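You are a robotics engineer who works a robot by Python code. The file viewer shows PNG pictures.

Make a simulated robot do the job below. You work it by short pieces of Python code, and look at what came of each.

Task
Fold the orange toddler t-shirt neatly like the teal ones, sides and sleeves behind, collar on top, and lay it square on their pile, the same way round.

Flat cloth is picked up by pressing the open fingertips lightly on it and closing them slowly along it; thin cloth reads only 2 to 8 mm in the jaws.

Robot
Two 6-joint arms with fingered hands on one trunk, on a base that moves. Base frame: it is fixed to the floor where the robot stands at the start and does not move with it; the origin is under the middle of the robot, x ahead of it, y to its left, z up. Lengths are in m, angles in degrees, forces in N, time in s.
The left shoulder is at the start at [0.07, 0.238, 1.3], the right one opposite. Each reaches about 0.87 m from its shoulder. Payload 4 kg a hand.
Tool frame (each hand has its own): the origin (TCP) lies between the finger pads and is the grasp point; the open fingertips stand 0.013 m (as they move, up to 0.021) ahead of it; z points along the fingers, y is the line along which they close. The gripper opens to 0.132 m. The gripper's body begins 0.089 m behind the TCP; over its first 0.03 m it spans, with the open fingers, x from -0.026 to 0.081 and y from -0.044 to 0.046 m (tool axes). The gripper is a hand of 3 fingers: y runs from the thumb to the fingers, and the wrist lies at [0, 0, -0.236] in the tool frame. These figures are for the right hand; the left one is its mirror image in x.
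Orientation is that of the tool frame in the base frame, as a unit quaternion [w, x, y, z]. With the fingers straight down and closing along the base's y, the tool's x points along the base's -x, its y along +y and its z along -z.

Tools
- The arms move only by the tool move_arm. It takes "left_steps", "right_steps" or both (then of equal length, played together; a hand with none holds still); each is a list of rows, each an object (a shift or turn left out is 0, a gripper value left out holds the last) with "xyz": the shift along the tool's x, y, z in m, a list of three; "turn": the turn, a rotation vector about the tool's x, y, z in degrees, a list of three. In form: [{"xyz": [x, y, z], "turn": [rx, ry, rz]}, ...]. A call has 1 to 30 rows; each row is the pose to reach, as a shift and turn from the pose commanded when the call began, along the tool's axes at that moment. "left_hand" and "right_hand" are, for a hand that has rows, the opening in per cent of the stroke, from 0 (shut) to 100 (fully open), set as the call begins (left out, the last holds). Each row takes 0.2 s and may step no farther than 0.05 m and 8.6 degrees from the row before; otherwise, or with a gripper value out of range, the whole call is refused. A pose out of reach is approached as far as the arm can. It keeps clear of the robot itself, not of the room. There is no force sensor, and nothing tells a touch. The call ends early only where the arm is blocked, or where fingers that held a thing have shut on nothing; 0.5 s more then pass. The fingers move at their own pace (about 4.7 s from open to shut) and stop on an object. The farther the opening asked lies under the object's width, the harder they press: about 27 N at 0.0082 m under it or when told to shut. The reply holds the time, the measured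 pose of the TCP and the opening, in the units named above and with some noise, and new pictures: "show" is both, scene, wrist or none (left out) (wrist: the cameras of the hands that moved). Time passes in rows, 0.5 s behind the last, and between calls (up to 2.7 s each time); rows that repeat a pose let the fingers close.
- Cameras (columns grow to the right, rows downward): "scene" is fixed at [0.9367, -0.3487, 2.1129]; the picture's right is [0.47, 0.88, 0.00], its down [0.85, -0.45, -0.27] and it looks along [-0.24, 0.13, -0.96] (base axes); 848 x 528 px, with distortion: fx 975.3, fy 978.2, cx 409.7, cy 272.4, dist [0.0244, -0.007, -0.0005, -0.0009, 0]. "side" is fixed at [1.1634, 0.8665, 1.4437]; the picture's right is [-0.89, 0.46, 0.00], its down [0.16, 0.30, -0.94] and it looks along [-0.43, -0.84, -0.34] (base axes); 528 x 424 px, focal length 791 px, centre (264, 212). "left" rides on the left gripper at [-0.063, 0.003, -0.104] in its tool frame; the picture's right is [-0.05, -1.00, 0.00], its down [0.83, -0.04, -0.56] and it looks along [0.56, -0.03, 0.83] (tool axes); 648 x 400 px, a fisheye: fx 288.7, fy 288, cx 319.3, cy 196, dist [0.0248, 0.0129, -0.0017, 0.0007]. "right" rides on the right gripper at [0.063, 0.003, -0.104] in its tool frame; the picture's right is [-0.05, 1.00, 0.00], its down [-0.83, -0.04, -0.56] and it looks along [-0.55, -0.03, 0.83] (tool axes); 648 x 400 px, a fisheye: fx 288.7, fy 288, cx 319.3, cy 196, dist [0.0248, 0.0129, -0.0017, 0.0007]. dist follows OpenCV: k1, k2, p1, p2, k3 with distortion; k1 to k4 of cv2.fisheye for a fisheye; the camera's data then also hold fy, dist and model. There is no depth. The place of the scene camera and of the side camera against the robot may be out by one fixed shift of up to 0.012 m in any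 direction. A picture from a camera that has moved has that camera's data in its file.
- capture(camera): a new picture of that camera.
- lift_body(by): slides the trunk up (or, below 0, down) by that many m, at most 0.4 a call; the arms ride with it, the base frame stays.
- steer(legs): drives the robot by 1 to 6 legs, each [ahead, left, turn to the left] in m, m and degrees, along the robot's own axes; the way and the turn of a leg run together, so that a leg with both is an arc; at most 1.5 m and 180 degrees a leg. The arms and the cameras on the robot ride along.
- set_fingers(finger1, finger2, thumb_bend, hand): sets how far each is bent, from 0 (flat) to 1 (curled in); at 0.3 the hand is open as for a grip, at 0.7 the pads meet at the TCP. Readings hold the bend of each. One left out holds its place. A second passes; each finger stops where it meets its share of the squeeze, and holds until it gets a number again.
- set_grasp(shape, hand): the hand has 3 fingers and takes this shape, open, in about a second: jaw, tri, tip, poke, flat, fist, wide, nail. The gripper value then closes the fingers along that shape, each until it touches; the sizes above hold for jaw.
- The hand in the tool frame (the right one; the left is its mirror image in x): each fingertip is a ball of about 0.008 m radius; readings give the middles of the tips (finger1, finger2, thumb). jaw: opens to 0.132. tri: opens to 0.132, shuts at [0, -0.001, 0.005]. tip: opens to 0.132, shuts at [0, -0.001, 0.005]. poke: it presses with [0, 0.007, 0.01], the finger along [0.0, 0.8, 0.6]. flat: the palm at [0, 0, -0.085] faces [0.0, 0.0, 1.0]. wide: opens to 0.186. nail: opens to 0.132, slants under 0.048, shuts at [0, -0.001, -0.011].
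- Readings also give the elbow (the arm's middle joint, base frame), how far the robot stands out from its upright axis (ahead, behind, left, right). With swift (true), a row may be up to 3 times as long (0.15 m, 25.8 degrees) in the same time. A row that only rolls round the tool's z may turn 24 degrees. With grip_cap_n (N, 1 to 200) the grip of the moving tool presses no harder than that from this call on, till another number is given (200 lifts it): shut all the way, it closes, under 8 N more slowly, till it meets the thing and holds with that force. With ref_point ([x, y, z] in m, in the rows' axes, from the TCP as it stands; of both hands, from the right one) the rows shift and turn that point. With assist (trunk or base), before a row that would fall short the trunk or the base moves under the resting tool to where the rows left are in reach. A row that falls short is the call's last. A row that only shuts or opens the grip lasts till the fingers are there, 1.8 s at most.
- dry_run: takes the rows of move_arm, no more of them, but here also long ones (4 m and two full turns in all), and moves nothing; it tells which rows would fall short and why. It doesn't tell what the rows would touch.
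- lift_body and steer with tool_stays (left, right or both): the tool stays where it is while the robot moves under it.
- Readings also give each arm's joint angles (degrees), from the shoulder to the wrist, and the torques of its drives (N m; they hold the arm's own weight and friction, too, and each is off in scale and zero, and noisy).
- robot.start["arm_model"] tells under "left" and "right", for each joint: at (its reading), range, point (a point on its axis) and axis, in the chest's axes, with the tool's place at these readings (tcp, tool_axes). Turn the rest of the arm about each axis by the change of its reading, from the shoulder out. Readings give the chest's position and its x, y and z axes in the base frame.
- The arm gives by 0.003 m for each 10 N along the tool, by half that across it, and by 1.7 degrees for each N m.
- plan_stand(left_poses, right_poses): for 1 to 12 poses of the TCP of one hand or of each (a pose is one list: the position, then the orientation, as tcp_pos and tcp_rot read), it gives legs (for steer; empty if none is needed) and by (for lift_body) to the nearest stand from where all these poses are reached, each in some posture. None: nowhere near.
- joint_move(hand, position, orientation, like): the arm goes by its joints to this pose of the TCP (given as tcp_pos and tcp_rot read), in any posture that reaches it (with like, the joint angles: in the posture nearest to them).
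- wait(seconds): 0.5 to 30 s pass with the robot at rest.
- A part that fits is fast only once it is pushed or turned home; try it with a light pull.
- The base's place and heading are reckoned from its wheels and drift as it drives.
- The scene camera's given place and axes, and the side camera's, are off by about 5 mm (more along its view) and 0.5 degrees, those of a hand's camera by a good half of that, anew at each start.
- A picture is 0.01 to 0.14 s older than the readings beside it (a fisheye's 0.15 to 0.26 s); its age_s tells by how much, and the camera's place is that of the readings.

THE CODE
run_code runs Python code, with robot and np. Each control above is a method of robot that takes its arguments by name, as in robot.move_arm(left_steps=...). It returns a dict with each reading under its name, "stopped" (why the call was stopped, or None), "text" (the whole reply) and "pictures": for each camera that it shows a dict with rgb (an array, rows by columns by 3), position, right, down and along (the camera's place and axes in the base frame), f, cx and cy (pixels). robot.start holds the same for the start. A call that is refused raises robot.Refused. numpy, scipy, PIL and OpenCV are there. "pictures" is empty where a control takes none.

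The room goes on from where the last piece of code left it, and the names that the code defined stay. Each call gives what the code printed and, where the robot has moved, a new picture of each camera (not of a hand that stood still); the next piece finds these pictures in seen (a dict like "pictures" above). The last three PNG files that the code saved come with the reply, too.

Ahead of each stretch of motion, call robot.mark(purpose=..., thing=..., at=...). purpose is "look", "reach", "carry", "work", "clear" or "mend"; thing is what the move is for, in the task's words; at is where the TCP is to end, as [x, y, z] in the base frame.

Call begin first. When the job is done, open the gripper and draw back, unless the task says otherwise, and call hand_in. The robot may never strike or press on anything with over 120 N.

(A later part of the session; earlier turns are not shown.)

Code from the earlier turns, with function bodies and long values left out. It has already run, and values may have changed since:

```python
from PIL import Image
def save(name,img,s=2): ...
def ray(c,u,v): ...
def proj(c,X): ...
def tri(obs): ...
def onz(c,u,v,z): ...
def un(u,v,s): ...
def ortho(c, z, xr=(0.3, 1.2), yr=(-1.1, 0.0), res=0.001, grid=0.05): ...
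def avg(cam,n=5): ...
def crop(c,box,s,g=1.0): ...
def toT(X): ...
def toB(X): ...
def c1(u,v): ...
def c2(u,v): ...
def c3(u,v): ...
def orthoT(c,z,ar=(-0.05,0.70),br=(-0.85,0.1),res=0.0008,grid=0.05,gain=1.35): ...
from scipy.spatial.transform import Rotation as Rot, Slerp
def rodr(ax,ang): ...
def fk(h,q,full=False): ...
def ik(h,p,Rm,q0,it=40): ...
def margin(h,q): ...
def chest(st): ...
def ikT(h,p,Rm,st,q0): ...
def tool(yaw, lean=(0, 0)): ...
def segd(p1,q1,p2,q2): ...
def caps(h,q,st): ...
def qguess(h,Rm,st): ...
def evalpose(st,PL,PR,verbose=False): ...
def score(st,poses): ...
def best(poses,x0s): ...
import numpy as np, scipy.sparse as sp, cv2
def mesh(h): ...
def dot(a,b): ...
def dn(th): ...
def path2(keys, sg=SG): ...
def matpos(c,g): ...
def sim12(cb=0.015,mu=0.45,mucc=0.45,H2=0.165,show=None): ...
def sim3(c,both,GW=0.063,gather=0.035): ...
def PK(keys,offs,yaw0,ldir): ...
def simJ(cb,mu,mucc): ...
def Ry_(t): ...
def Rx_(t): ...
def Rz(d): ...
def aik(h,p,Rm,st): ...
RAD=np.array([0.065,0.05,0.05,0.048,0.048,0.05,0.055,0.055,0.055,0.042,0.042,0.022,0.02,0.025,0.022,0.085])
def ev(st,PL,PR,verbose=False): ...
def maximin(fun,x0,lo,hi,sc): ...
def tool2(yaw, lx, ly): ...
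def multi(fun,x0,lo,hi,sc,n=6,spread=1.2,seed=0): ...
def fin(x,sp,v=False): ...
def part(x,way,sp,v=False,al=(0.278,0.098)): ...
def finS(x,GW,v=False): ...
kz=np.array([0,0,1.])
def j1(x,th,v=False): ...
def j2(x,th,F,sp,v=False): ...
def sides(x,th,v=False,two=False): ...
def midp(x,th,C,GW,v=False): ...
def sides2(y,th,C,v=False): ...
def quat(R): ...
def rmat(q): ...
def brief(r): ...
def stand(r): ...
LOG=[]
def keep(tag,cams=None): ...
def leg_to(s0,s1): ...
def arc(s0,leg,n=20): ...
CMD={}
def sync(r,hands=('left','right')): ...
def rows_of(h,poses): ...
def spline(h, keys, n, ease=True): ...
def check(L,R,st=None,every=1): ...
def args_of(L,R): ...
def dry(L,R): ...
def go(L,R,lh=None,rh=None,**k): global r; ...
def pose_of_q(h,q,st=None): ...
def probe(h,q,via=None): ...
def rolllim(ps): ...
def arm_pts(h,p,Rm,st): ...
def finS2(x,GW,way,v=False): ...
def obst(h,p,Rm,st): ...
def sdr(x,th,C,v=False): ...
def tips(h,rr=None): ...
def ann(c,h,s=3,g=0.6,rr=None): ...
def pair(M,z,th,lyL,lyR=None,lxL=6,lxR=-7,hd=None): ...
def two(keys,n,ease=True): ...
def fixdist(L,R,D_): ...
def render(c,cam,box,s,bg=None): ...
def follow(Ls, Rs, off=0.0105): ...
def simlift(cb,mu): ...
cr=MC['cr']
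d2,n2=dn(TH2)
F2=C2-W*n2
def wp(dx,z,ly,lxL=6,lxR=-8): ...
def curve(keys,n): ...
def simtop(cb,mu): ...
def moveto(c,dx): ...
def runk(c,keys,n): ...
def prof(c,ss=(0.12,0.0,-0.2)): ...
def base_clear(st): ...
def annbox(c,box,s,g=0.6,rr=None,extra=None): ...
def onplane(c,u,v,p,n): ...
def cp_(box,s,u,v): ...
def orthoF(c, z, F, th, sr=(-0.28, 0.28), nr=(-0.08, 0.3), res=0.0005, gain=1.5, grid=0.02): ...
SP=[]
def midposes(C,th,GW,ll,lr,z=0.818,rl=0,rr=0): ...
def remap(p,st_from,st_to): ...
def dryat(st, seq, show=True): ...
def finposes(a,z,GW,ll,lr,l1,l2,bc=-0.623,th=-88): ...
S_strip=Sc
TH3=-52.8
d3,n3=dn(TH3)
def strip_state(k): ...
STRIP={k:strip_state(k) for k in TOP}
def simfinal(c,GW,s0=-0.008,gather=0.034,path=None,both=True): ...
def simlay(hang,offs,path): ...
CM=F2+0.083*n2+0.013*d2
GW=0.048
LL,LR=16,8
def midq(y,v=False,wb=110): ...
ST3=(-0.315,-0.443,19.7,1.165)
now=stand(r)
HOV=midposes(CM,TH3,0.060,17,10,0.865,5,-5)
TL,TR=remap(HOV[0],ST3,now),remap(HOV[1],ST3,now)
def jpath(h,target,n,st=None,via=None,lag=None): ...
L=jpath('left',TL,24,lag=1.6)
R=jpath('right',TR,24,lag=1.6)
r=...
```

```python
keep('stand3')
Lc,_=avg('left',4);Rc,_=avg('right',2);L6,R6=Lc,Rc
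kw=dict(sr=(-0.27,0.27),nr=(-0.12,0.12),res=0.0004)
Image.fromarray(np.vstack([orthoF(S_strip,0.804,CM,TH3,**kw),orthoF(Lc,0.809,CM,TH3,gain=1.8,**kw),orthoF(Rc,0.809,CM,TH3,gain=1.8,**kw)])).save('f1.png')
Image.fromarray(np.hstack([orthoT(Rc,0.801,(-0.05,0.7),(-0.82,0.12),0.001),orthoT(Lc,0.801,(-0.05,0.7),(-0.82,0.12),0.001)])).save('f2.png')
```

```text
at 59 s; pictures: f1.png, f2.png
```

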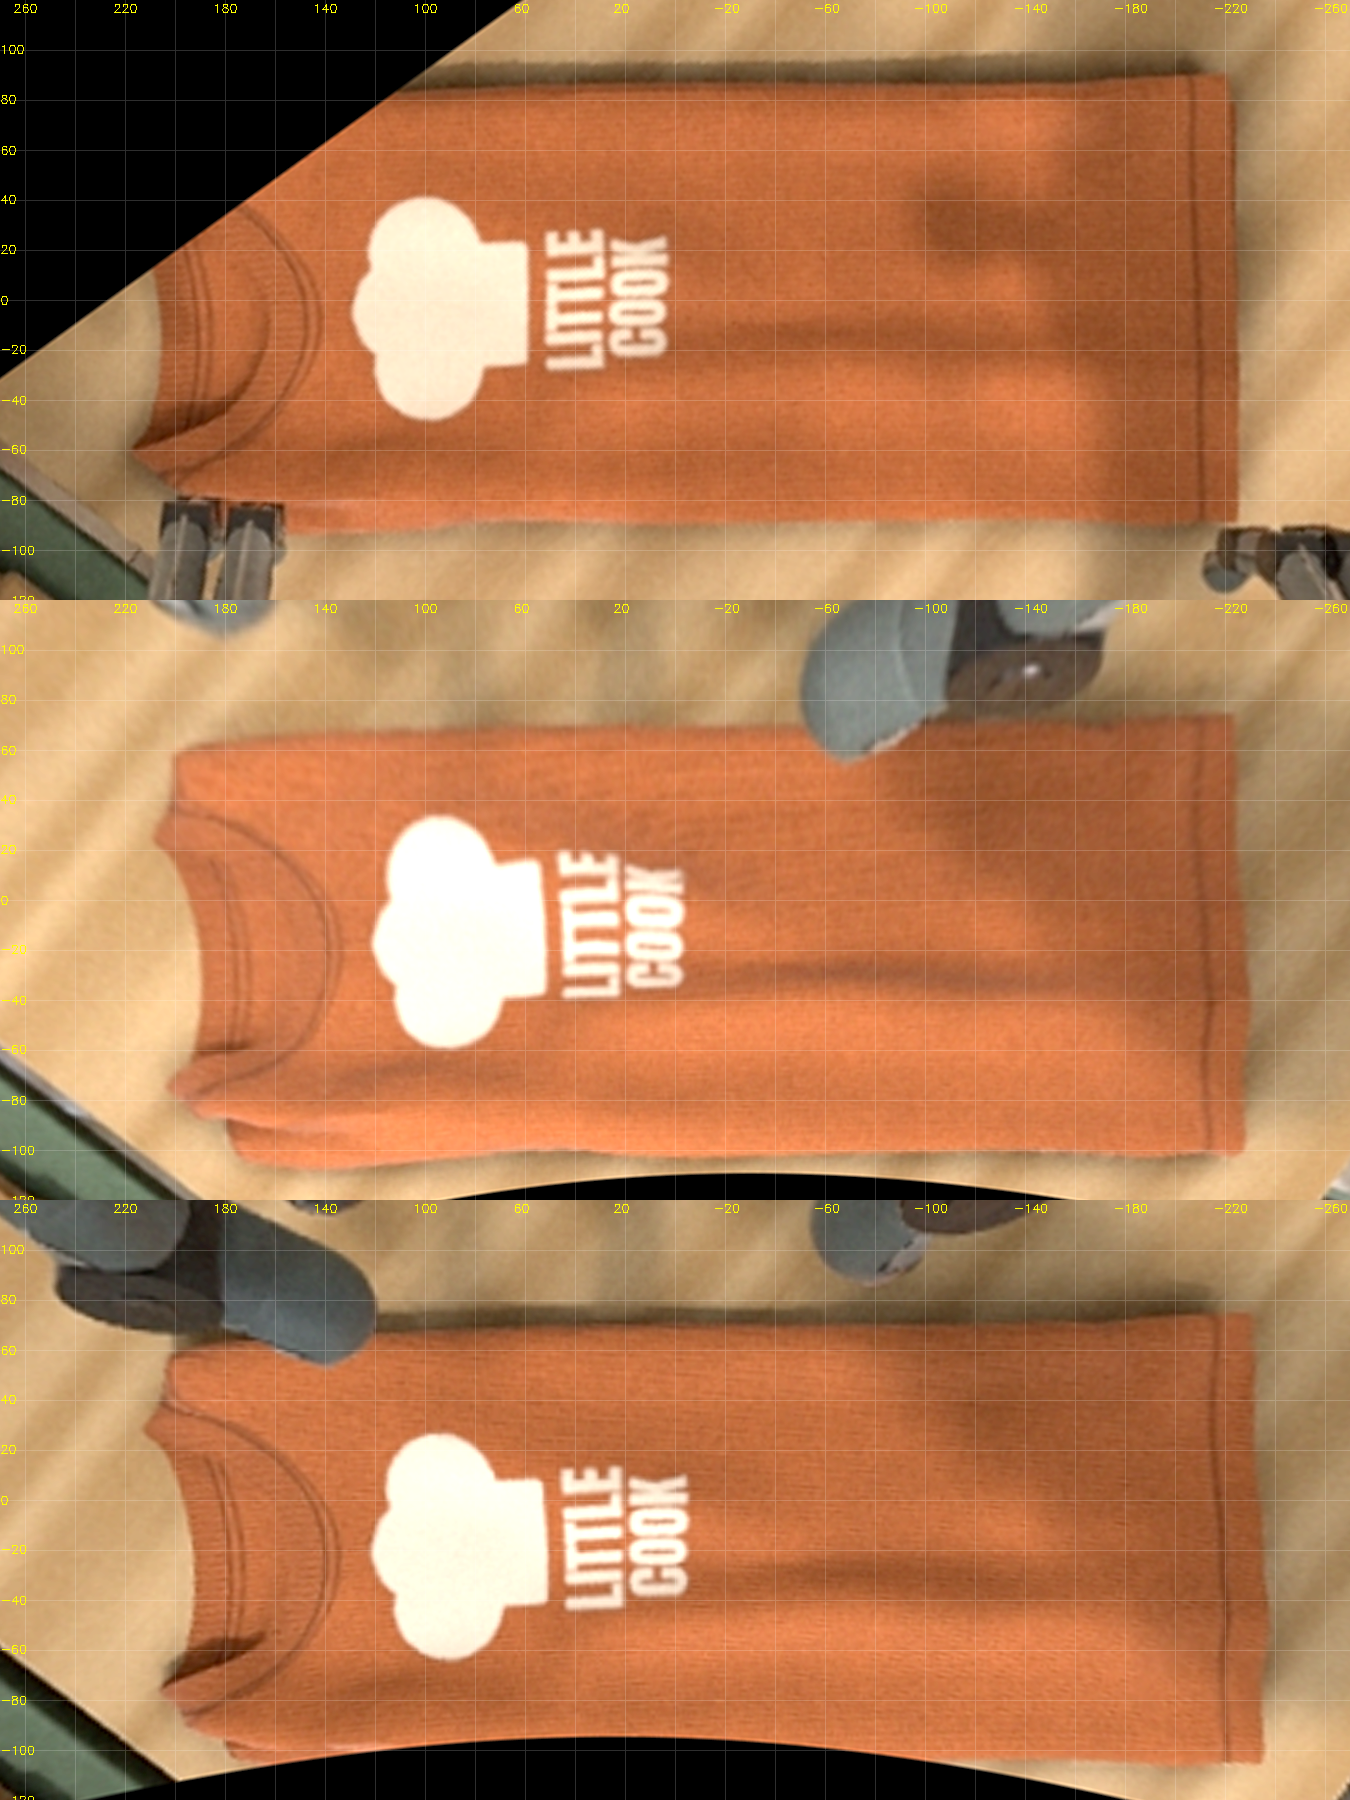

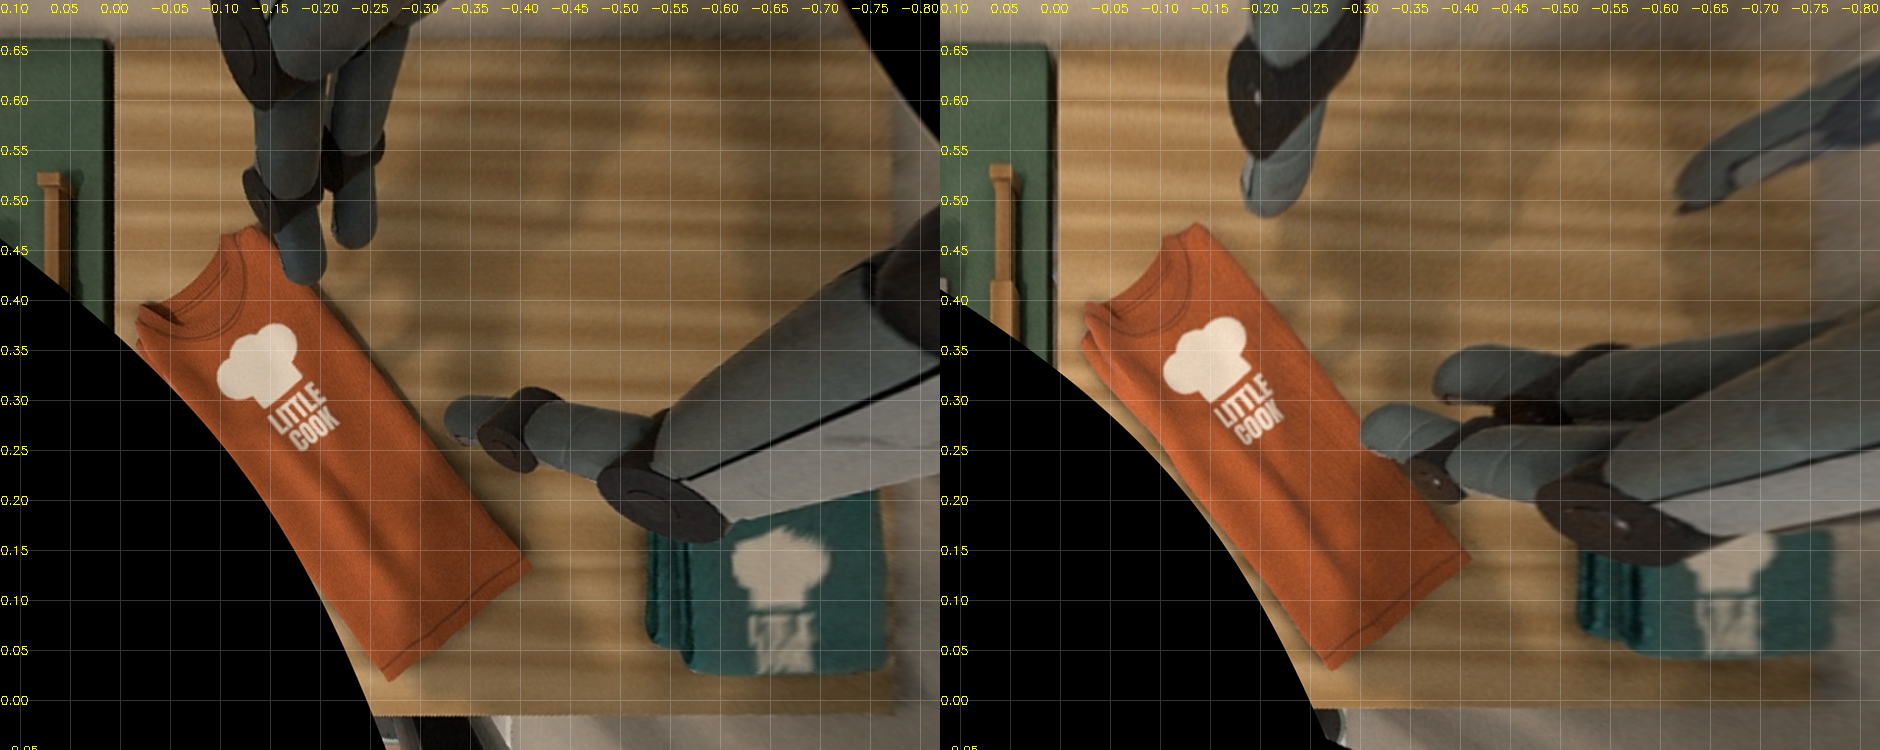

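```python
CMo=CM-0.016*n3-0.007*d3;TH4=TH3+0.4;d4,n4=dn(TH4);now=stand(r);print(CMo,now)
for zt in (1.14,1.17,1.2,1.24):
    for ll,lr in ((16,8),(14,12)):
        print(zt,ll,lr,end='');ev((*now[:3],zt),*midposes(CMo,TH4,GW,ll,lr),True)
```

```text
[ 0.2594 -0.2003  0.    ] (np.float64(-0.3058372294776112), np.float64(-0.4409365602666831), np.float64(22.122511903253503), 1.3234)
1.14 16 8  L [  41.  -16.   76.    2. -111. -154.] R [  54.  -18.   52.   -3. -107.   -1.] jm -0.3 arm 0.006 wall 0.085 base 0.050
1.14 14 12  L [  41.  -17.   75.   -0. -111. -154.] R [  54.  -17.   51.    3. -107.   -1.] jm -1.3 arm 0.010 wall 0.085 base 0.050
1.17 16 8  L [  38.  -16.   74.    2. -107. -154.] R [  53.  -18.   49.   -3. -103.   -2.] jm -0.6 arm 0.006 wall 0.085 base 0.050
1.17 14 12  L [  39.  -17.   73.   -0. -107. -155.] R [  53.  -16.   49.    2. -103.   -2.] jm -1.5 arm 0.010 wall 0.085 base 0.050
1.2 16 8  L [  37.  -15.   71.    2. -103. -155.] R [ 52. -18.  45.  -3. -98.  -2.] jm -0.6 arm 0.006 wall 0.085 base 0.050
1.2 14 12  L [  37.  -16.   70.   -0. -103. -155.] R [ 52. -16.  45.   2. -98.  -2.] jm -1.5 arm 0.010 wall 0.085 base 0.050
1.24 16 8  L [  35.  -15.   67.    3.  -96. -156.] R [ 52. -17.  37.  -2. -91.  -2.] jm -0.1 arm 0.006 wall 0.085 base 0.050
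1.24 14 12  L [  36.  -15.   66.    0.  -97. -156.] R [ 53. -15.  37.   3. -91.  -3.] jm -1.0 arm 0.010 wall 0.085 base 0.050
at 59 s; pictures: none, as the robot has not moved
```

```python
for zt in (1.26,1.28,1.30,1.3234):
    for ll,lr in ((16,8),(18,8),(20,8)):
        print(zt,ll,lr,end='');ev((*now[:3],zt),*midposes(CMo,TH4,GW,ll,lr),True)
print('back 25 mm')
fw=Rz(now[2])[:2,0]
for zt in (1.17,1.2):
  for bk,lf in ((0.025,0),(0.03,-0.005),(0.03,0.005)):
    p=np.array(now[:2])-bk*fw+lf*np.array([-fw[1],fw[0]]);print(zt,bk,lf,end='');ev((*p,now[2],zt),*midposes(CMo,TH4,GW,16,8),True)
```

```text
1.26 16 8  L [  35.  -14.   64.    3.  -93. -157.] R [ 53. -16.  32.  -2. -87.  -2.] jm 0.3 arm 0.006 wall 0.085 base 0.050
1.26 18 8  L [  34.  -13.   65.    6.  -93. -157.] R [ 53. -16.  32.  -2. -87.  -2.] jm 1.1 arm 0.010 wall 0.085 base 0.050
1.26 20 8  L [  33.  -13.   66.    8.  -92. -157.] R [ 53. -16.  32.  -2. -87.  -2.] jm 2.0 arm 0.014 wall 0.085 base 0.050
1.28 16 8  L [  35.  -14.   61.    3.  -90. -157.] R [ 56. -16.  23.  -1. -81.  -2.] jm -0.5 arm 0.006 wall 0.085 base 0.050
1.28 18 8  L [  34.  -13.   62.    6.  -89. -158.] R [ 56. -16.  23.  -1. -81.  -2.] jm -0.5 arm 0.010 wall 0.085 base 0.050
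1.28 20 8  L [  33.  -12.   63.    8.  -89. -158.] R [ 56. -16.  23.  -1. -81.  -2.] jm -0.5 arm 0.014 wall 0.085 base 0.050
1.3 16 8  L [  35.  -13.   57.    4.  -86. -158.] R [ 61. -15.  11.   1. -73.  -2.] jm -5.0 arm 0.006 wall 0.085 base 0.050
1.3 18 8  L [  34.  -13.   58.    6.  -86. -158.] R [ 61. -15.  11.   1. -73.  -2.] jm -5.0 arm 0.010 wall 0.085 base 0.050
1.3 20 8  L [  33.  -12.   59.    9.  -85. -159.] R [ 61. -15.  11.   1. -73.  -2.] jm -5.0 arm 0.014 wall 0.085 base 0.050
1.3234 16 8  L [  35.  -13.   52.    4.  -82. -158.] R [ 59. -15.  11.   0. -71.  -2.] jm -10.7 arm 0.006 wall 0.085 base 0.050
1.3234 18 8  L [  34.  -12.   53.    7.  -81. -159.] R [ 59. -15.  11.   0. -71.  -2.] jm -10.7 arm 0.010 wall 0.085 base 0.050
1.3234 20 8  L [  34.  -11.   54.    9.  -81. -160.] R [ 59. -15.  11.   0. -71.  -2.] jm -10.7 arm 0.014 wall 0.085 base 0.050
back 25 mm
1.17 0.025 0  L [  44.  -14.   65.    4. -103. -154.] R [ 62. -16.  32.   0. -95.  -1.] jm 3.6 arm 0.006 wall 0.075 base 0.040
1.17 0.03 -0.005  L [  45.  -14.   64.    5. -103. -154.] R [ 66. -16.  25.   1. -92.  -0.] jm 0.2 arm 0.006 wall 0.069 base 0.034
1.17 0.03 0.005  L [  45.  -15.   63.    4. -102. -154.] R [ 64. -16.  29.   1. -94.  -1.] jm 1.8 arm 0.006 wall 0.078 base 0.043
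1.2 0.025 0  L [  42.  -14.   63.    4.  -99. -155.] R [ 63. -16.  25.   1. -89.  -1.] jm 0.0 arm 0.006 wall 0.075 base 0.040
1.2 0.03 -0.005  L [  43.  -13.   61.    5.  -98. -155.] R [ 70. -16.  11.   3. -82.  -1.] jm -3.6 arm 0.006 wall 0.069 base 0.034
1.2 0.03 0.005  L [  43.  -14.   60.    4.  -98. -154.] R [ 66. -15.  19.   2. -86.  -2.] jm -2.0 arm 0.006 wall 0.078 base 0.043
at 59 s; pictures: none, as the robot has not moved
```

```python
import inspect, time
from PIL import Image
cS,_=avg('scene',5);cD,_=avg('side',5);cL,_=avg('left',4);cR,rr_=avg('right',4)
Image.fromarray(orthoT(cS,0.812,ar=(-0.05,0.62),br=(-0.85,0.1),res=0.0008)).save('n1_ortho.png')
Image.fromarray(np.vstack([ann(cL,'left',2),ann(cR,'right',2)])).save('n1_hands.png')
Image.fromarray(crop(cD,(0,0,528,424),2,0.8)).save('n1_side.png')
print(rr_['text'][:3000])
```

```text
taken
at 59 s; pictures: n1_ortho.png, n1_hands.png, n1_side.png
```

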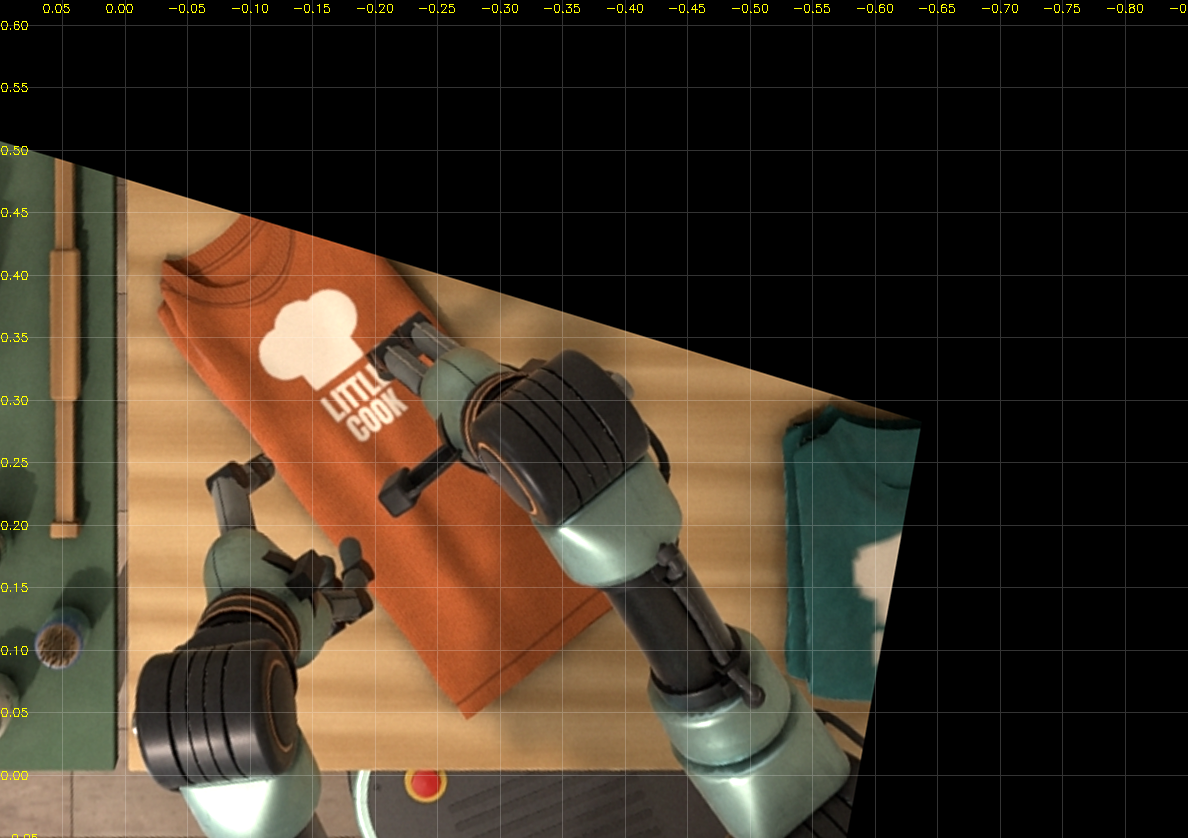

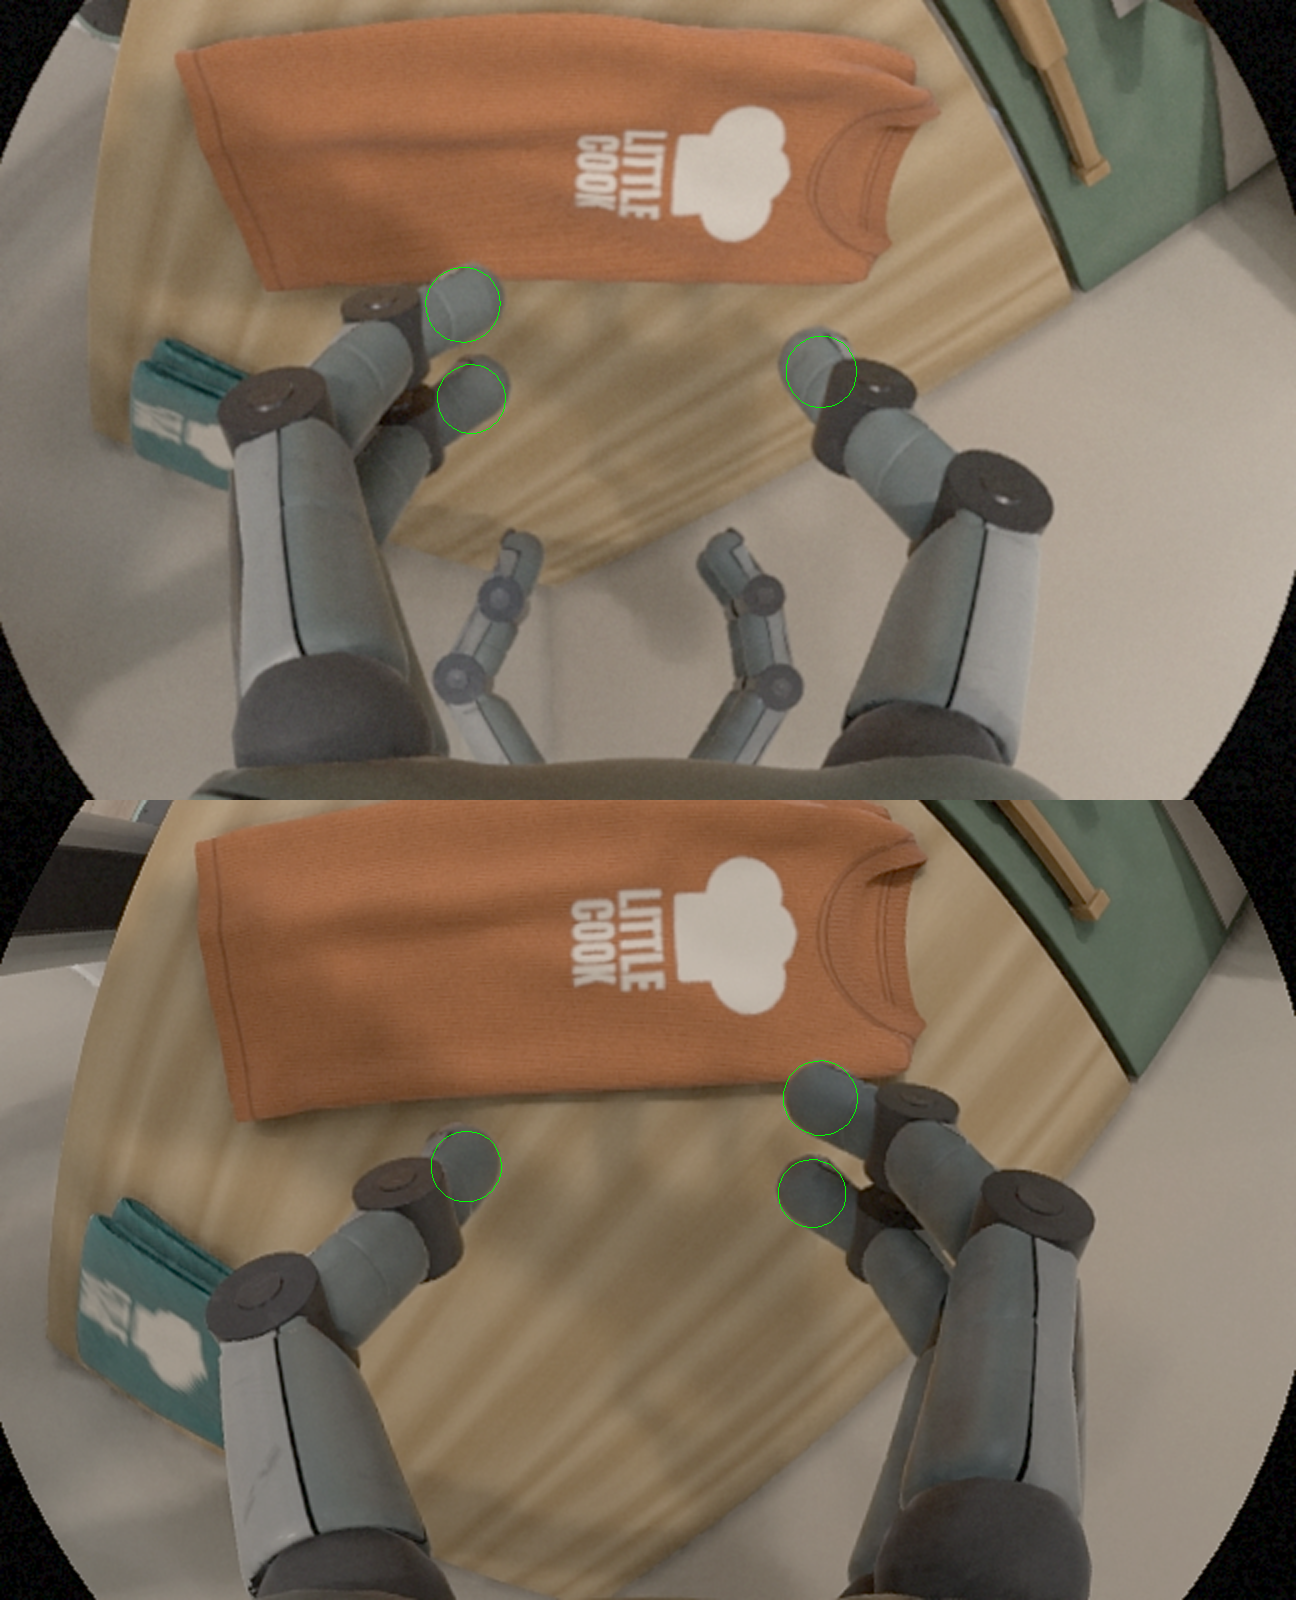

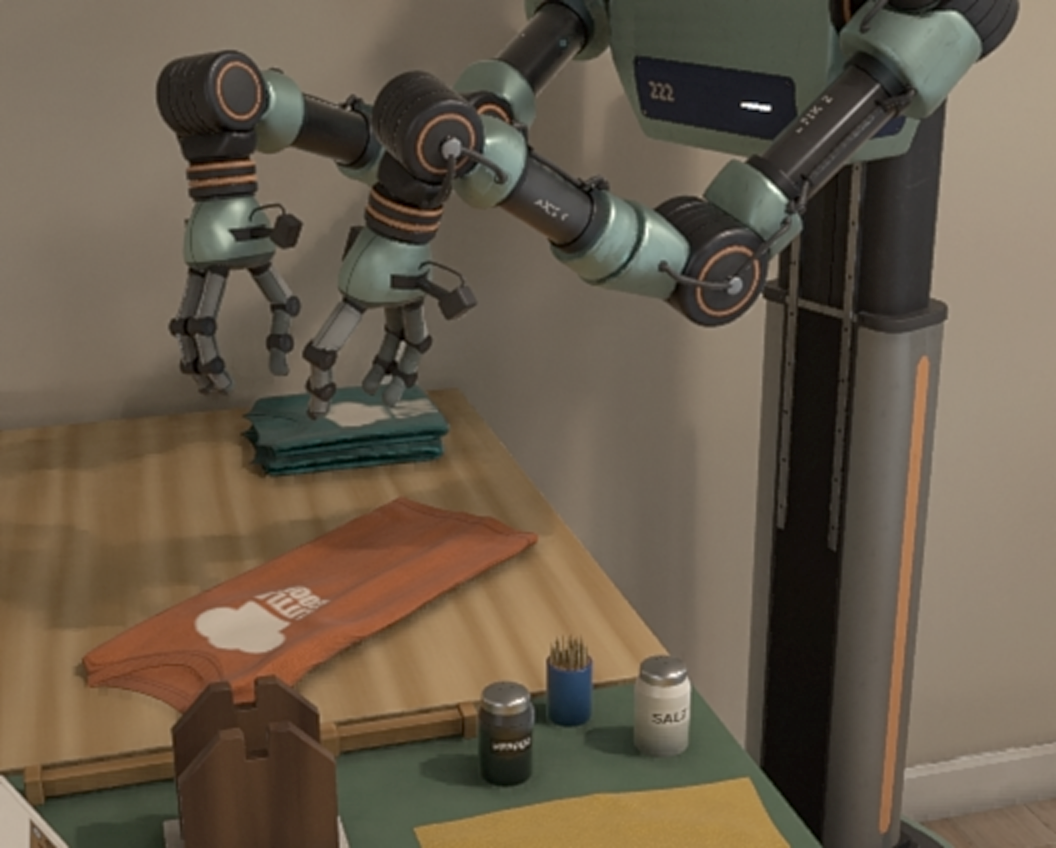

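```python
st0=stand(r);print(st0,CMo,TH4)
for GW in (0.048,0.054,0.060):
    for zt in (1.18,1.22,1.25,1.27):
        st=(st0[0],st0[1],st0[2],zt)
        f=lambda x: ev(st,*midposes(CMo,TH4,GW,x[0],x[1],0.818))
        s,x=multi(f,[14,6],[-5,-10],[24,20],[3,3],n=3)
        print(GW,zt,round(s,1),x.round(1))
```

```text
(np.float64(-0.3058372294776112), np.float64(-0.4409365602666831), np.float64(22.122511903253503), 1.3234) [ 0.2594 -0.2003  0.    ] -52.4
0.048 1.18 3.4 [24.  14.1]
0.048 1.22 3.4 [24.  10.2]
0.048 1.25 3.7 [24.  9.]
0.048 1.27 1.7 [18.7  5.7]
0.054 1.18 4.2 [24.  11.2]
0.054 1.22 4.2 [24. 10.]
0.054 1.25 4.5 [24.   8.8]
0.054 1.27 1.8 [17.5  5. ]
0.06 1.18 5.1 [24.  11.1]
0.06 1.22 5.0 [24.   9.8]
0.06 1.25 5.3 [24.   8.6]
0.06 1.27 1.9 [16.3  4.3]
at 59 s; pictures: none, as the robot has not moved
```

```python
t0=time.time()
HANG={}
path0=[(0.28,1.082,-45),(0.275,1.05,-45),(0.19,0.965,-30),(0.13,0.895,-20),(0.098,0.858,-12)]
def views(c,ctr=(0.174,-0.623),sz=420,sc=1200):
    # top and side views
    out=[]
    for ax in ('top','side','front'):
        im=np.full((sz,sz,3),40,np.uint8);X=c.x;T=c.T
        if ax=='top': uv=np.c_[sz/2-(X[:,1]-ctr[1])*sc,sz/2-(X[:,0]-ctr[0])*sc];dep=X[:,2];vd=np.array([0,0,-1.])
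        elif ax=='side': uv=np.c_[sz/2-(X[:,0]-ctr[0])*sc,sz-20-X[:,2]*sc];dep=X[:,1];vd=np.array([0,-1.,0])
        else: uv=np.c_[sz/2-(X[:,1]-ctr[1])*sc,sz-20-X[:,2]*sc];dep=-X[:,0];vd=np.array([1.,0,0])
        n=cr(X[T[:,1]]-X[T[:,0]],X[T[:,2]]-X[T[:,0]]);n/=np.linalg.norm(n,axis=1)[:,None]+1e-12;li=np.array([0.3,0.5,0.8])
        for t_ in np.argsort(dep[T].mean(1)):
            fr=n[t_]@vd>0;col=np.array((240,120,40) if fr else (130,130,230),float)
            if abs(c.cen[t_,1])<0.03 and 0<c.cen[t_,0]<0.12 and fr: col=np.array([255,255,255.])
            cv2.fillConvexPoly(im,(uv[T[t_]]*8).astype(np.int32),tuple(map(float,np.clip(col*(0.4+0.6*abs(n[t_]@li)),0,255))),cv2.LINE_AA,3)
        if ax=='top': cv2.rectangle(im,(int(sz/2-0.09*sc),int(sz/2-0.112*sc)),(int(sz/2+0.09*sc),int(sz/2+0.112*sc)),(0,255,255),1)
        out.append(im)
    return np.hstack(out)
ims=[]
for GW in (0.048,0.060):
    h,offs=simfinal(STRIP[(0.022,0.55)],GW,s0=0.0);HANG[GW]=(h,offs)
    c=simlay(h,offs,path0)
    ims.append(np.hstack([views(h,(0.28,-0.623))[:,420:],views(c)[:,:840]]))
    print(GW,time.time()-t0)
Image.fromarray(np.vstack(ims)).save('n2_sim.png')
```

```text
0.048 11.480974674224854
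0.06 21.79353165626526
at 59 s; pictures: n2_sim.png
```

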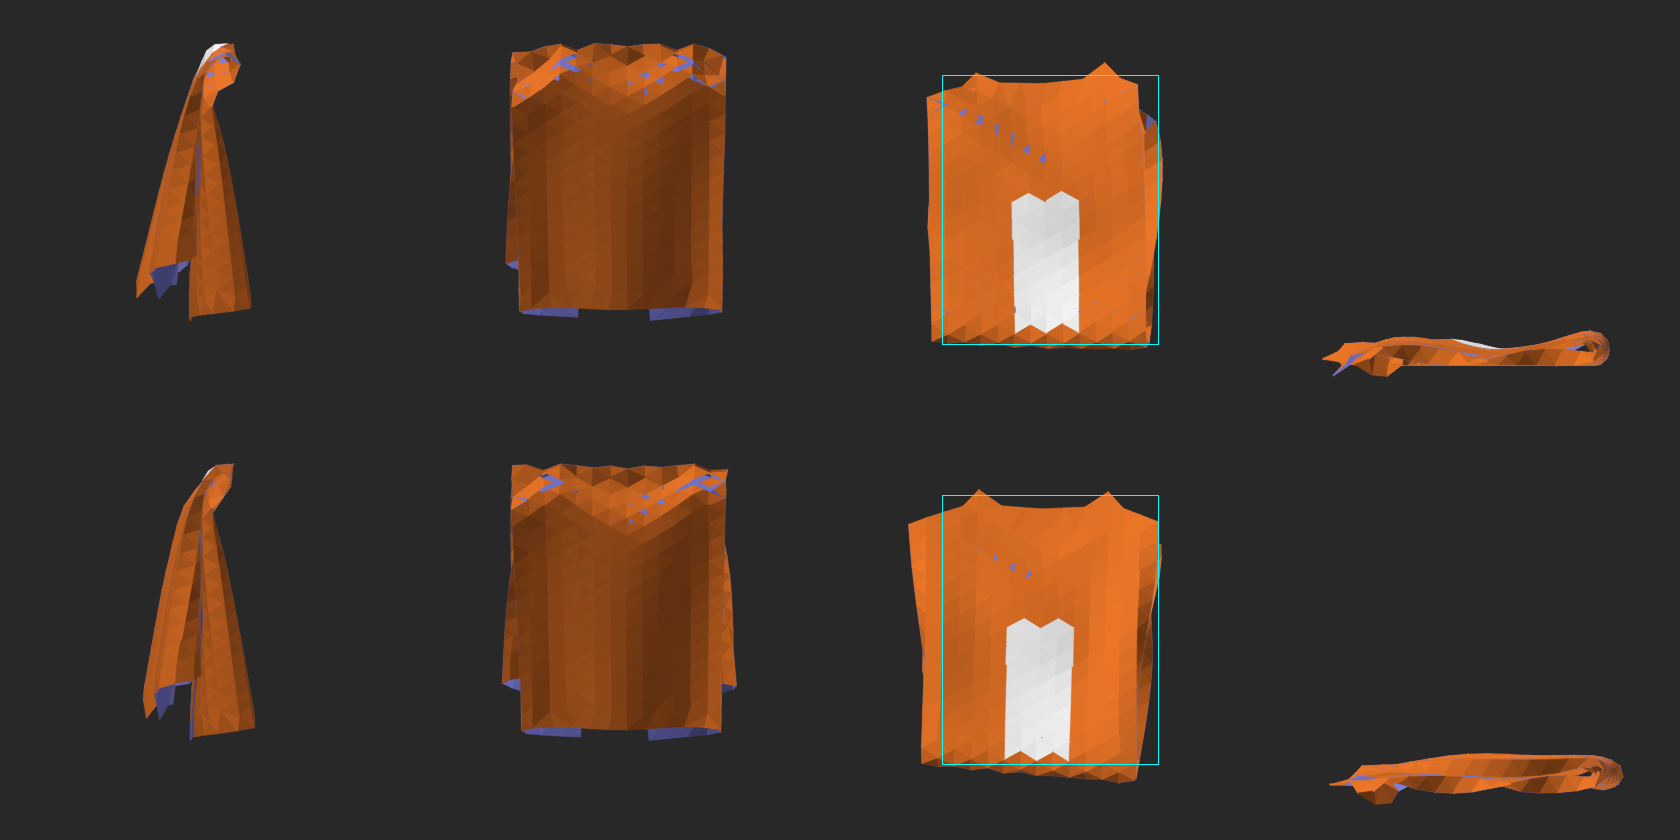

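```python
c=STRIP[(0.022,0.55)];print(c.U.min(0),c.U.max(0))
a=orthoF(cL,0.811,CMo,TH4,sr=(-0.27,0.27),nr=(-0.12,0.12),res=0.0004,gain=1.1)
b=orthoF(cR,0.811,CMo,TH4,sr=(-0.27,0.27),nr=(-0.12,0.12),res=0.0004,gain=1.1)
Image.fromarray(np.vstack([a,b])).save('n3_strip.png')
```

```text
[-0.227 -0.261] [0.227 0.261]
at 59 s; pictures: n3_strip.png
```

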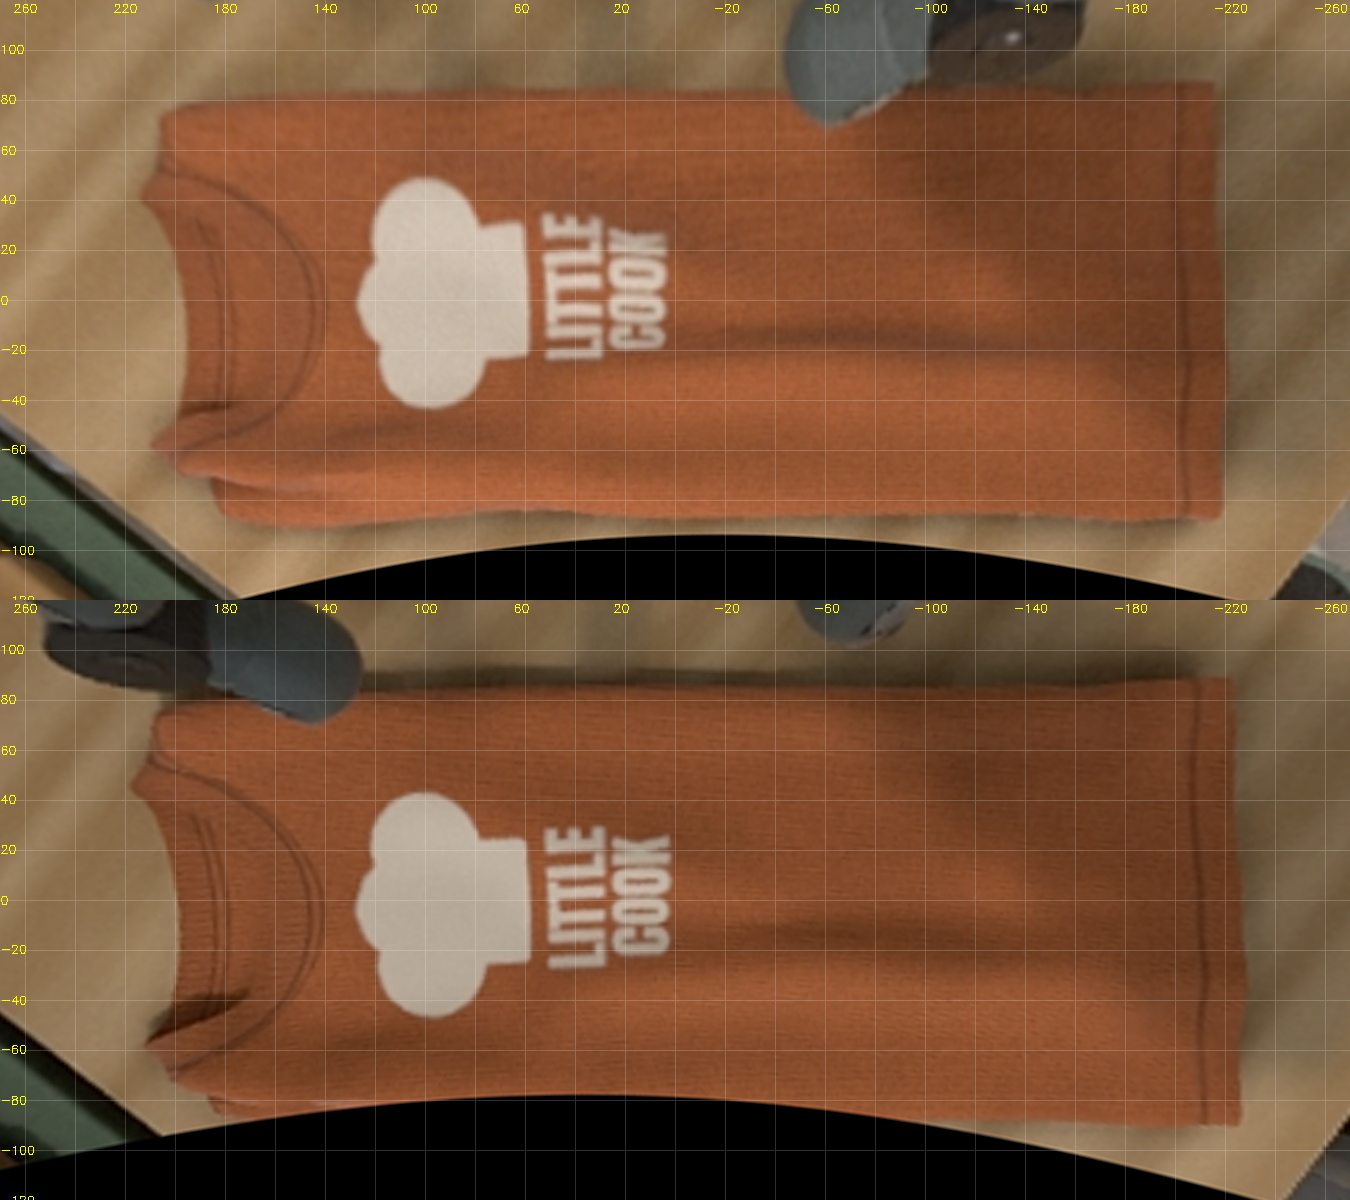

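```python
print([e['tag'] for e in LOG])
brief(r)
d4,n4=dn(TH4)
CP=CMo-0.011*d4-0.001*n4
def tipz(Rm,g,h):
    sx=1 if h=='right' else -1
    P=np.array([[0.012,g/2+0.008,0.005],[-0.012,g/2+0.008,0.005],[0,-g/2-0.009,0.004]])
    return (P@Rm.T)
for ll,lr in ((16,6),(17,7),(18,8),(14,10)):
  for rl,rr in ((-3.3,-1.8),(-8,-4)):
    st=(st0[0],st0[1],st0[2],1.255)
    PL,PR=midposes(CP,TH4,0.049,ll,lr,0.818,rl,rr);print(ll,lr,rl,rr,end=' ');e=ev(st,PL,PR,True);print('     ',e.round(1))
print(tipz(PL[1],0.061,'left'),tipz(PR[1],0.061,'right'))
```

```text
['after jm', 'at stand1', 'hover1', 'touch1', 'pinch1', 'lift1a', 'top1', 'top2', 'reversal', 'half back', 'laid', 'released1', 'stand3']
t 59.5 stopped None
left T [ 0.2329 -0.135   1.0229] gap 0.0615 q [39.4, -14.4, 0.0, 83.4, 2.5, -111.5, -154.0] 
    tq [14.5, -3.27, 0.69, 5.19, 0.44, 0.02, -0.11] tips [[-0.0116, 0.039, 0.0058], [0.0121, 0.0393, 0.0049], [-0.0001, -0.0399, 0.0039]] bend [0.51, 0.51, 0.51]
right T [ 0.3094 -0.2283  1.0223] gap 0.0612 q [55.5, -17.3, 0.0, 53.8, 0.4, -106.1, -3.7] 
    tq [19.05, -3.08, 0.22, 5.27, 0.21, 0.2, 0.04] tips [[0.0122, 0.0385, 0.0052], [-0.0121, 0.0391, 0.0048], [-0.0002, -0.0398, 0.0042]] bend [0.51, 0.51, 0.51]
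stand [-0.306 -0.441 22.123  1.323] out [0.72, 0.27, 0.31, 0.3]
16 6 -3.3 -1.8   L [  35.  -14.   64.    5.  -97. -156.] R [ 46. -18.  46.  -6. -92.  -3.] jm -1.1 arm 0.005 wall 0.085 base 0.050
      [101.1   0.8  38.2 159.3  18.2  16.4 111.8  -1.1  15.1 157.7  23.4 169.1
   1.3  16.9]
16 6 -8 -4   L [  39.  -12.   58.    8.  -98. -154.] R [ 43. -18.  51.  -7. -91.  -4.] jm -2.5 arm 0.010 wall 0.085 base 0.050
      [105.1   4.7  28.6 155.7  16.9  17.7 109.   -2.5  20.1 157.   23.6 168.2
   2.5  16.9]
17 7 -3.3 -1.8   L [  35.  -13.   65.    6.  -97. -156.] R [ 46. -18.  46.  -5. -92.  -3.] jm -0.4 arm 0.009 wall 0.085 base 0.050
      [100.7   1.2  39.  158.1  18.4  16.3 111.8  -0.4  15.  159.   23.3 168.8
   2.3  16.9]
17 7 -8 -4   L [  39.  -12.   58.    9.  -98. -154.] R [ 43. -18.  51.  -6. -91.  -4.] jm -1.8 arm 0.013 wall 0.085 base 0.050
      [104.7   5.1  29.4 154.6  17.1  17.6 109.1  -1.8  20.  158.3  23.5 167.9
   3.4  16.9]
18 8 -3.3 -1.8   L [  34.  -13.   65.    7.  -96. -156.] R [ 46. -17.  46.  -4. -92.  -3.] jm 0.2 arm 0.013 wall 0.085 base 0.050
      [100.3   1.6  39.7 156.9  18.7  16.1 111.9   0.2  15.  160.3  23.3 168.5
   3.2  16.9]
18 8 -8 -4   L [  38.  -12.   59.   11.  -98. -154.] R [ 43. -17.  51.  -4. -92.  -4.] jm -1.2 arm 0.017 wall 0.085 base 0.050
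      [104.3   5.5  30.2 153.5  17.3  17.5 109.1  -1.2  20.  159.6  23.5 167.7
   4.3  16.9]
14 10 -3.3 -1.8   L [  36.  -15.   63.    2.  -97. -155.] R [ 46. -16.  46.  -1. -92.  -4.] jm 0.0 arm 0.009 wall 0.085 base 0.050
      [101.9   0.   36.5 161.7  17.8  16.6 112.    1.6  14.8 162.9  23.2 168.
   2.2  16.9]
14 10 -8 -4   L [  40.  -13.   56.    6.  -98. -154.] R [ 43. -17.  50.  -2. -92.  -5.] jm 0.2 arm 0.013 wall 0.085 base 0.050
      [106.    4.1  26.8 158.   16.6  18.  109.3   0.2  19.7 162.3  23.4 167.2
   3.3  16.9]
[[-0.0226 -0.0336  0.0034]
 [-0.0374 -0.0157 -0.0023]
 [ 0.0312  0.0228 -0.0093]] [[ 0.0228  0.0336 -0.0001]
 [ 0.0375  0.0151 -0.0043]
 [-0.0314 -0.0233 -0.0067]]
at 59 s; pictures: none, as the robot has not moved
```

```python
def pinch_pose(h,C,th,GW,lean,g,zb,lev=1.0):
    # pose with thumb and the lower finger level, their bottoms at zb
    d,n=dn(th);yaw=(270 if h=='left' else 90)+th;sep=g+0.017
    from scipy.optimize import brentq
    def f(ro):
        z=tipz(tool2(yaw,-lean,ro),g,h)[:,2];return z[:2].min()-z[2]
    ro=brentq(f,-25,10)*lev
    Rm=tool2(yaw,-lean,ro);z=tipz(Rm,g,h)[:,2];zl=(z[:2].min()+z[2])/2
    return (C+(-GW if h=='left' else GW)*n+(zb+0.008-zl)*kz,Rm),ro
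for zt in (1.22,1.24,1.25,1.26,1.265,1.27):
    st=(st0[0],st0[1],st0[2],zt)
    def f(x):
        o=[]
        for g in (0.061,0.025):
            o.append(ev(st,pinch_pose('left',CP,TH4,0.049,x[0],g,0.8025)[0],pinch_pose('right',CP,TH4,0.049,x[1],g,0.8025)[0]))
        return np.concatenate(o)
    for hi in (13,15,17):
        s,x=multi(f,[12,8],[0,0],[hi,hi],[3,3],n=2);print(zt,hi,round(s,1),x.round(1),[round(pinch_pose(h,CP,TH4,0.049,l,g,0.8025)[1],1) for h,l in zip(('left','right'),x) for g in (0.061,0.025)])
```

```text
1.22 13 -1.5 [13.   9.4] [-2.7, -5.0, -2.2, -4.0]
1.22 15 -0.4 [15.  10.6] [-3.0, -5.5, -2.3, -4.3]
1.22 17 0.7 [17.  12.5] [-3.3, -6.1, -2.6, -4.9]
1.24 13 -1.2 [13.   9.4] [-2.7, -5.0, -2.2, -4.0]
1.24 15 -0.1 [15.  10.2] [-3.0, -5.5, -2.3, -4.2]
1.24 17 0.9 [17.  12.2] [-3.3, -6.1, -2.6, -4.8]
1.25 13 -1.0 [13.   8.1] [-2.7, -5.0, -2.0, -3.6]
1.25 15 0.1 [15. 10.] [-3.0, -5.5, -2.3, -4.2]
1.25 17 1.1 [17. 12.] [-3.3, -6.1, -2.5, -4.7]
1.26 13 -0.7 [13.   9.4] [-2.7, -5.0, -2.2, -4.0]
1.26 15 0.3 [15.   9.8] [-3.0, -5.5, -2.2, -4.1]
1.26 17 1.3 [17.  11.8] [-3.3, -6.1, -2.5, -4.7]
1.265 13 -0.6 [13.   9.4] [-2.7, -5.0, -2.2, -4.0]
1.265 15 0.4 [15.   9.7] [-3.0, -5.5, -2.2, -4.1]
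1.265 17 1.5 [17.  11.7] [-3.3, -6.1, -2.5, -4.6]
1.27 13 -0.4 [13.  8.] [-2.7, -5.0, -2.0, -3.6]
1.27 15 0.6 [15.   9.6] [-3.0, -5.5, -2.2, -4.1]
1.27 17 1.6 [17.  11.6] [-3.3, -6.1, -2.5, -4.6]
at 59 s; pictures: none, as the robot has not moved
```

```python
GW=0.049;LL,LR=16,10.5
PL0,_=pinch_pose('left',CP,TH4,GW,LL,0.061,0.8025);PR0,_=pinch_pose('right',CP,TH4,GW,LR,0.061,0.8025)
robot.mark(purpose='reach',thing='orange toddler t-shirt',at=toB((PL0[0]+PR0[0])/2).tolist())
r=robot.lift_body(by=-0.058);sync(r);brief(r)
def down(h,P,n):
    p0,R0=CMD[h];Rm=Rot.from_matrix(R0.T@P[1]).as_rotvec()
    k1=(0.62,P[0]+np.array([0,0,0.035])+(p0-P[0])*np.array([0.06,0.06,0]),R0@Rot.from_rotvec(Rm*0.95).as_matrix())
    return spline(h,[k1,(0.82,P[0]+np.array([0,0,0.011]),P[1]),(1,*P)],n)
L=down('left',PL0,9);R=down('right',PR0,9)
check(L,R);dry(L,R)
print(min(obst('left',*p,stand(r)) for p in L))
```

```text
t 60.7 stopped None
left T [ 0.2333 -0.1362  0.9657] gap 0.0615 q [39.4, -14.5, 0.0, 83.4, 2.4, -111.5, -154.0] 
    tq [13.63, -4.38, 0.54, 5.23, 0.27, 0.15, -0.12] tips [[-0.0116, 0.039, 0.0058], [0.0121, 0.0393, 0.0049], [-0.0001, -0.0399, 0.0039]] bend [0.51, 0.51, 0.51]
right T [ 0.3101 -0.2289  0.9654] gap 0.0612 q [55.7, -17.3, 0.0, 53.6, 0.4, -106.0, -3.7] 
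    tq [18.28, -2.68, 0.27, 5.42, 0.3, 0.22, -0.02] tips [[0.0122, 0.0385, 0.0052], [-0.0121, 0.0391, 0.0048], [-0.0002, -0.0398, 0.0042]] bend [0.51, 0.51, 0.51]
stand [-0.306 -0.441 22.123  1.266] out [0.72, 0.27, 0.3, 0.31]
  L [  39.  -14.   80.    3. -110. -154.] R [  55.  -17.   52.    1. -104.   -4.] jm 2.0 arm 0.033 wall 0.085 base 0.050
  L [  38.  -15.   78.    3. -108. -154.] R [  52.  -17.   53.    0. -103.   -4.] jm 1.3 arm 0.028 wall 0.085 base 0.050
  L [  37.  -15.   75.    3. -106. -154.] R [  50.  -17.   53.   -0. -101.   -4.] jm 0.7 arm 0.023 wall 0.085 base 0.050
  L [  36.  -15.   72.    4. -104. -155.] R [ 48. -17.  52.  -1. -99.  -4.] jm 0.4 arm 0.019 wall 0.085 base 0.050
  L [  36.  -14.   69.    4. -101. -155.] R [ 46. -17.  51.  -1. -96.  -4.] jm 0.4 arm 0.016 wall 0.085 base 0.050
  L [  35.  -14.   66.    4.  -98. -155.] R [ 45. -16.  48.  -1. -93.  -4.] jm 0.5 arm 0.014 wall 0.085 base 0.050
  L [  35.  -14.   64.    5.  -96. -156.] R [ 45. -16.  46.  -1. -91.  -4.] jm 0.7 arm 0.014 wall 0.085 base 0.050
  L [  35.  -14.   63.    5.  -95. -156.] R [ 46. -16.  45.  -0. -90.  -4.] jm 0.9 arm 0.014 wall 0.085 base 0.050
  L [  35.  -14.   63.    5.  -95. -156.] R [ 46. -16.  44.  -0. -89.  -4.] jm 1.0 arm 0.014 wall 0.085 base 0.050
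left max step 0.026 m 2.0 deg
right max step 0.026 m 0.8 deg
worst 0.4
every row is in reach
left fingertips at the last pose, as now bent (base frame): [[0.655, -0.335, 0.808], [0.666, -0.356, 0.816], [0.731, -0.31, 0.809]]
right fingertips at the last pose, as now bent (base frame): [[0.767, -0.386, 0.813], [0.777, -0.407, 0.809], [0.701, -0.432, 0.809]]
0.13016066534464177
at 61 s; pictures: scene, right, left, side
```

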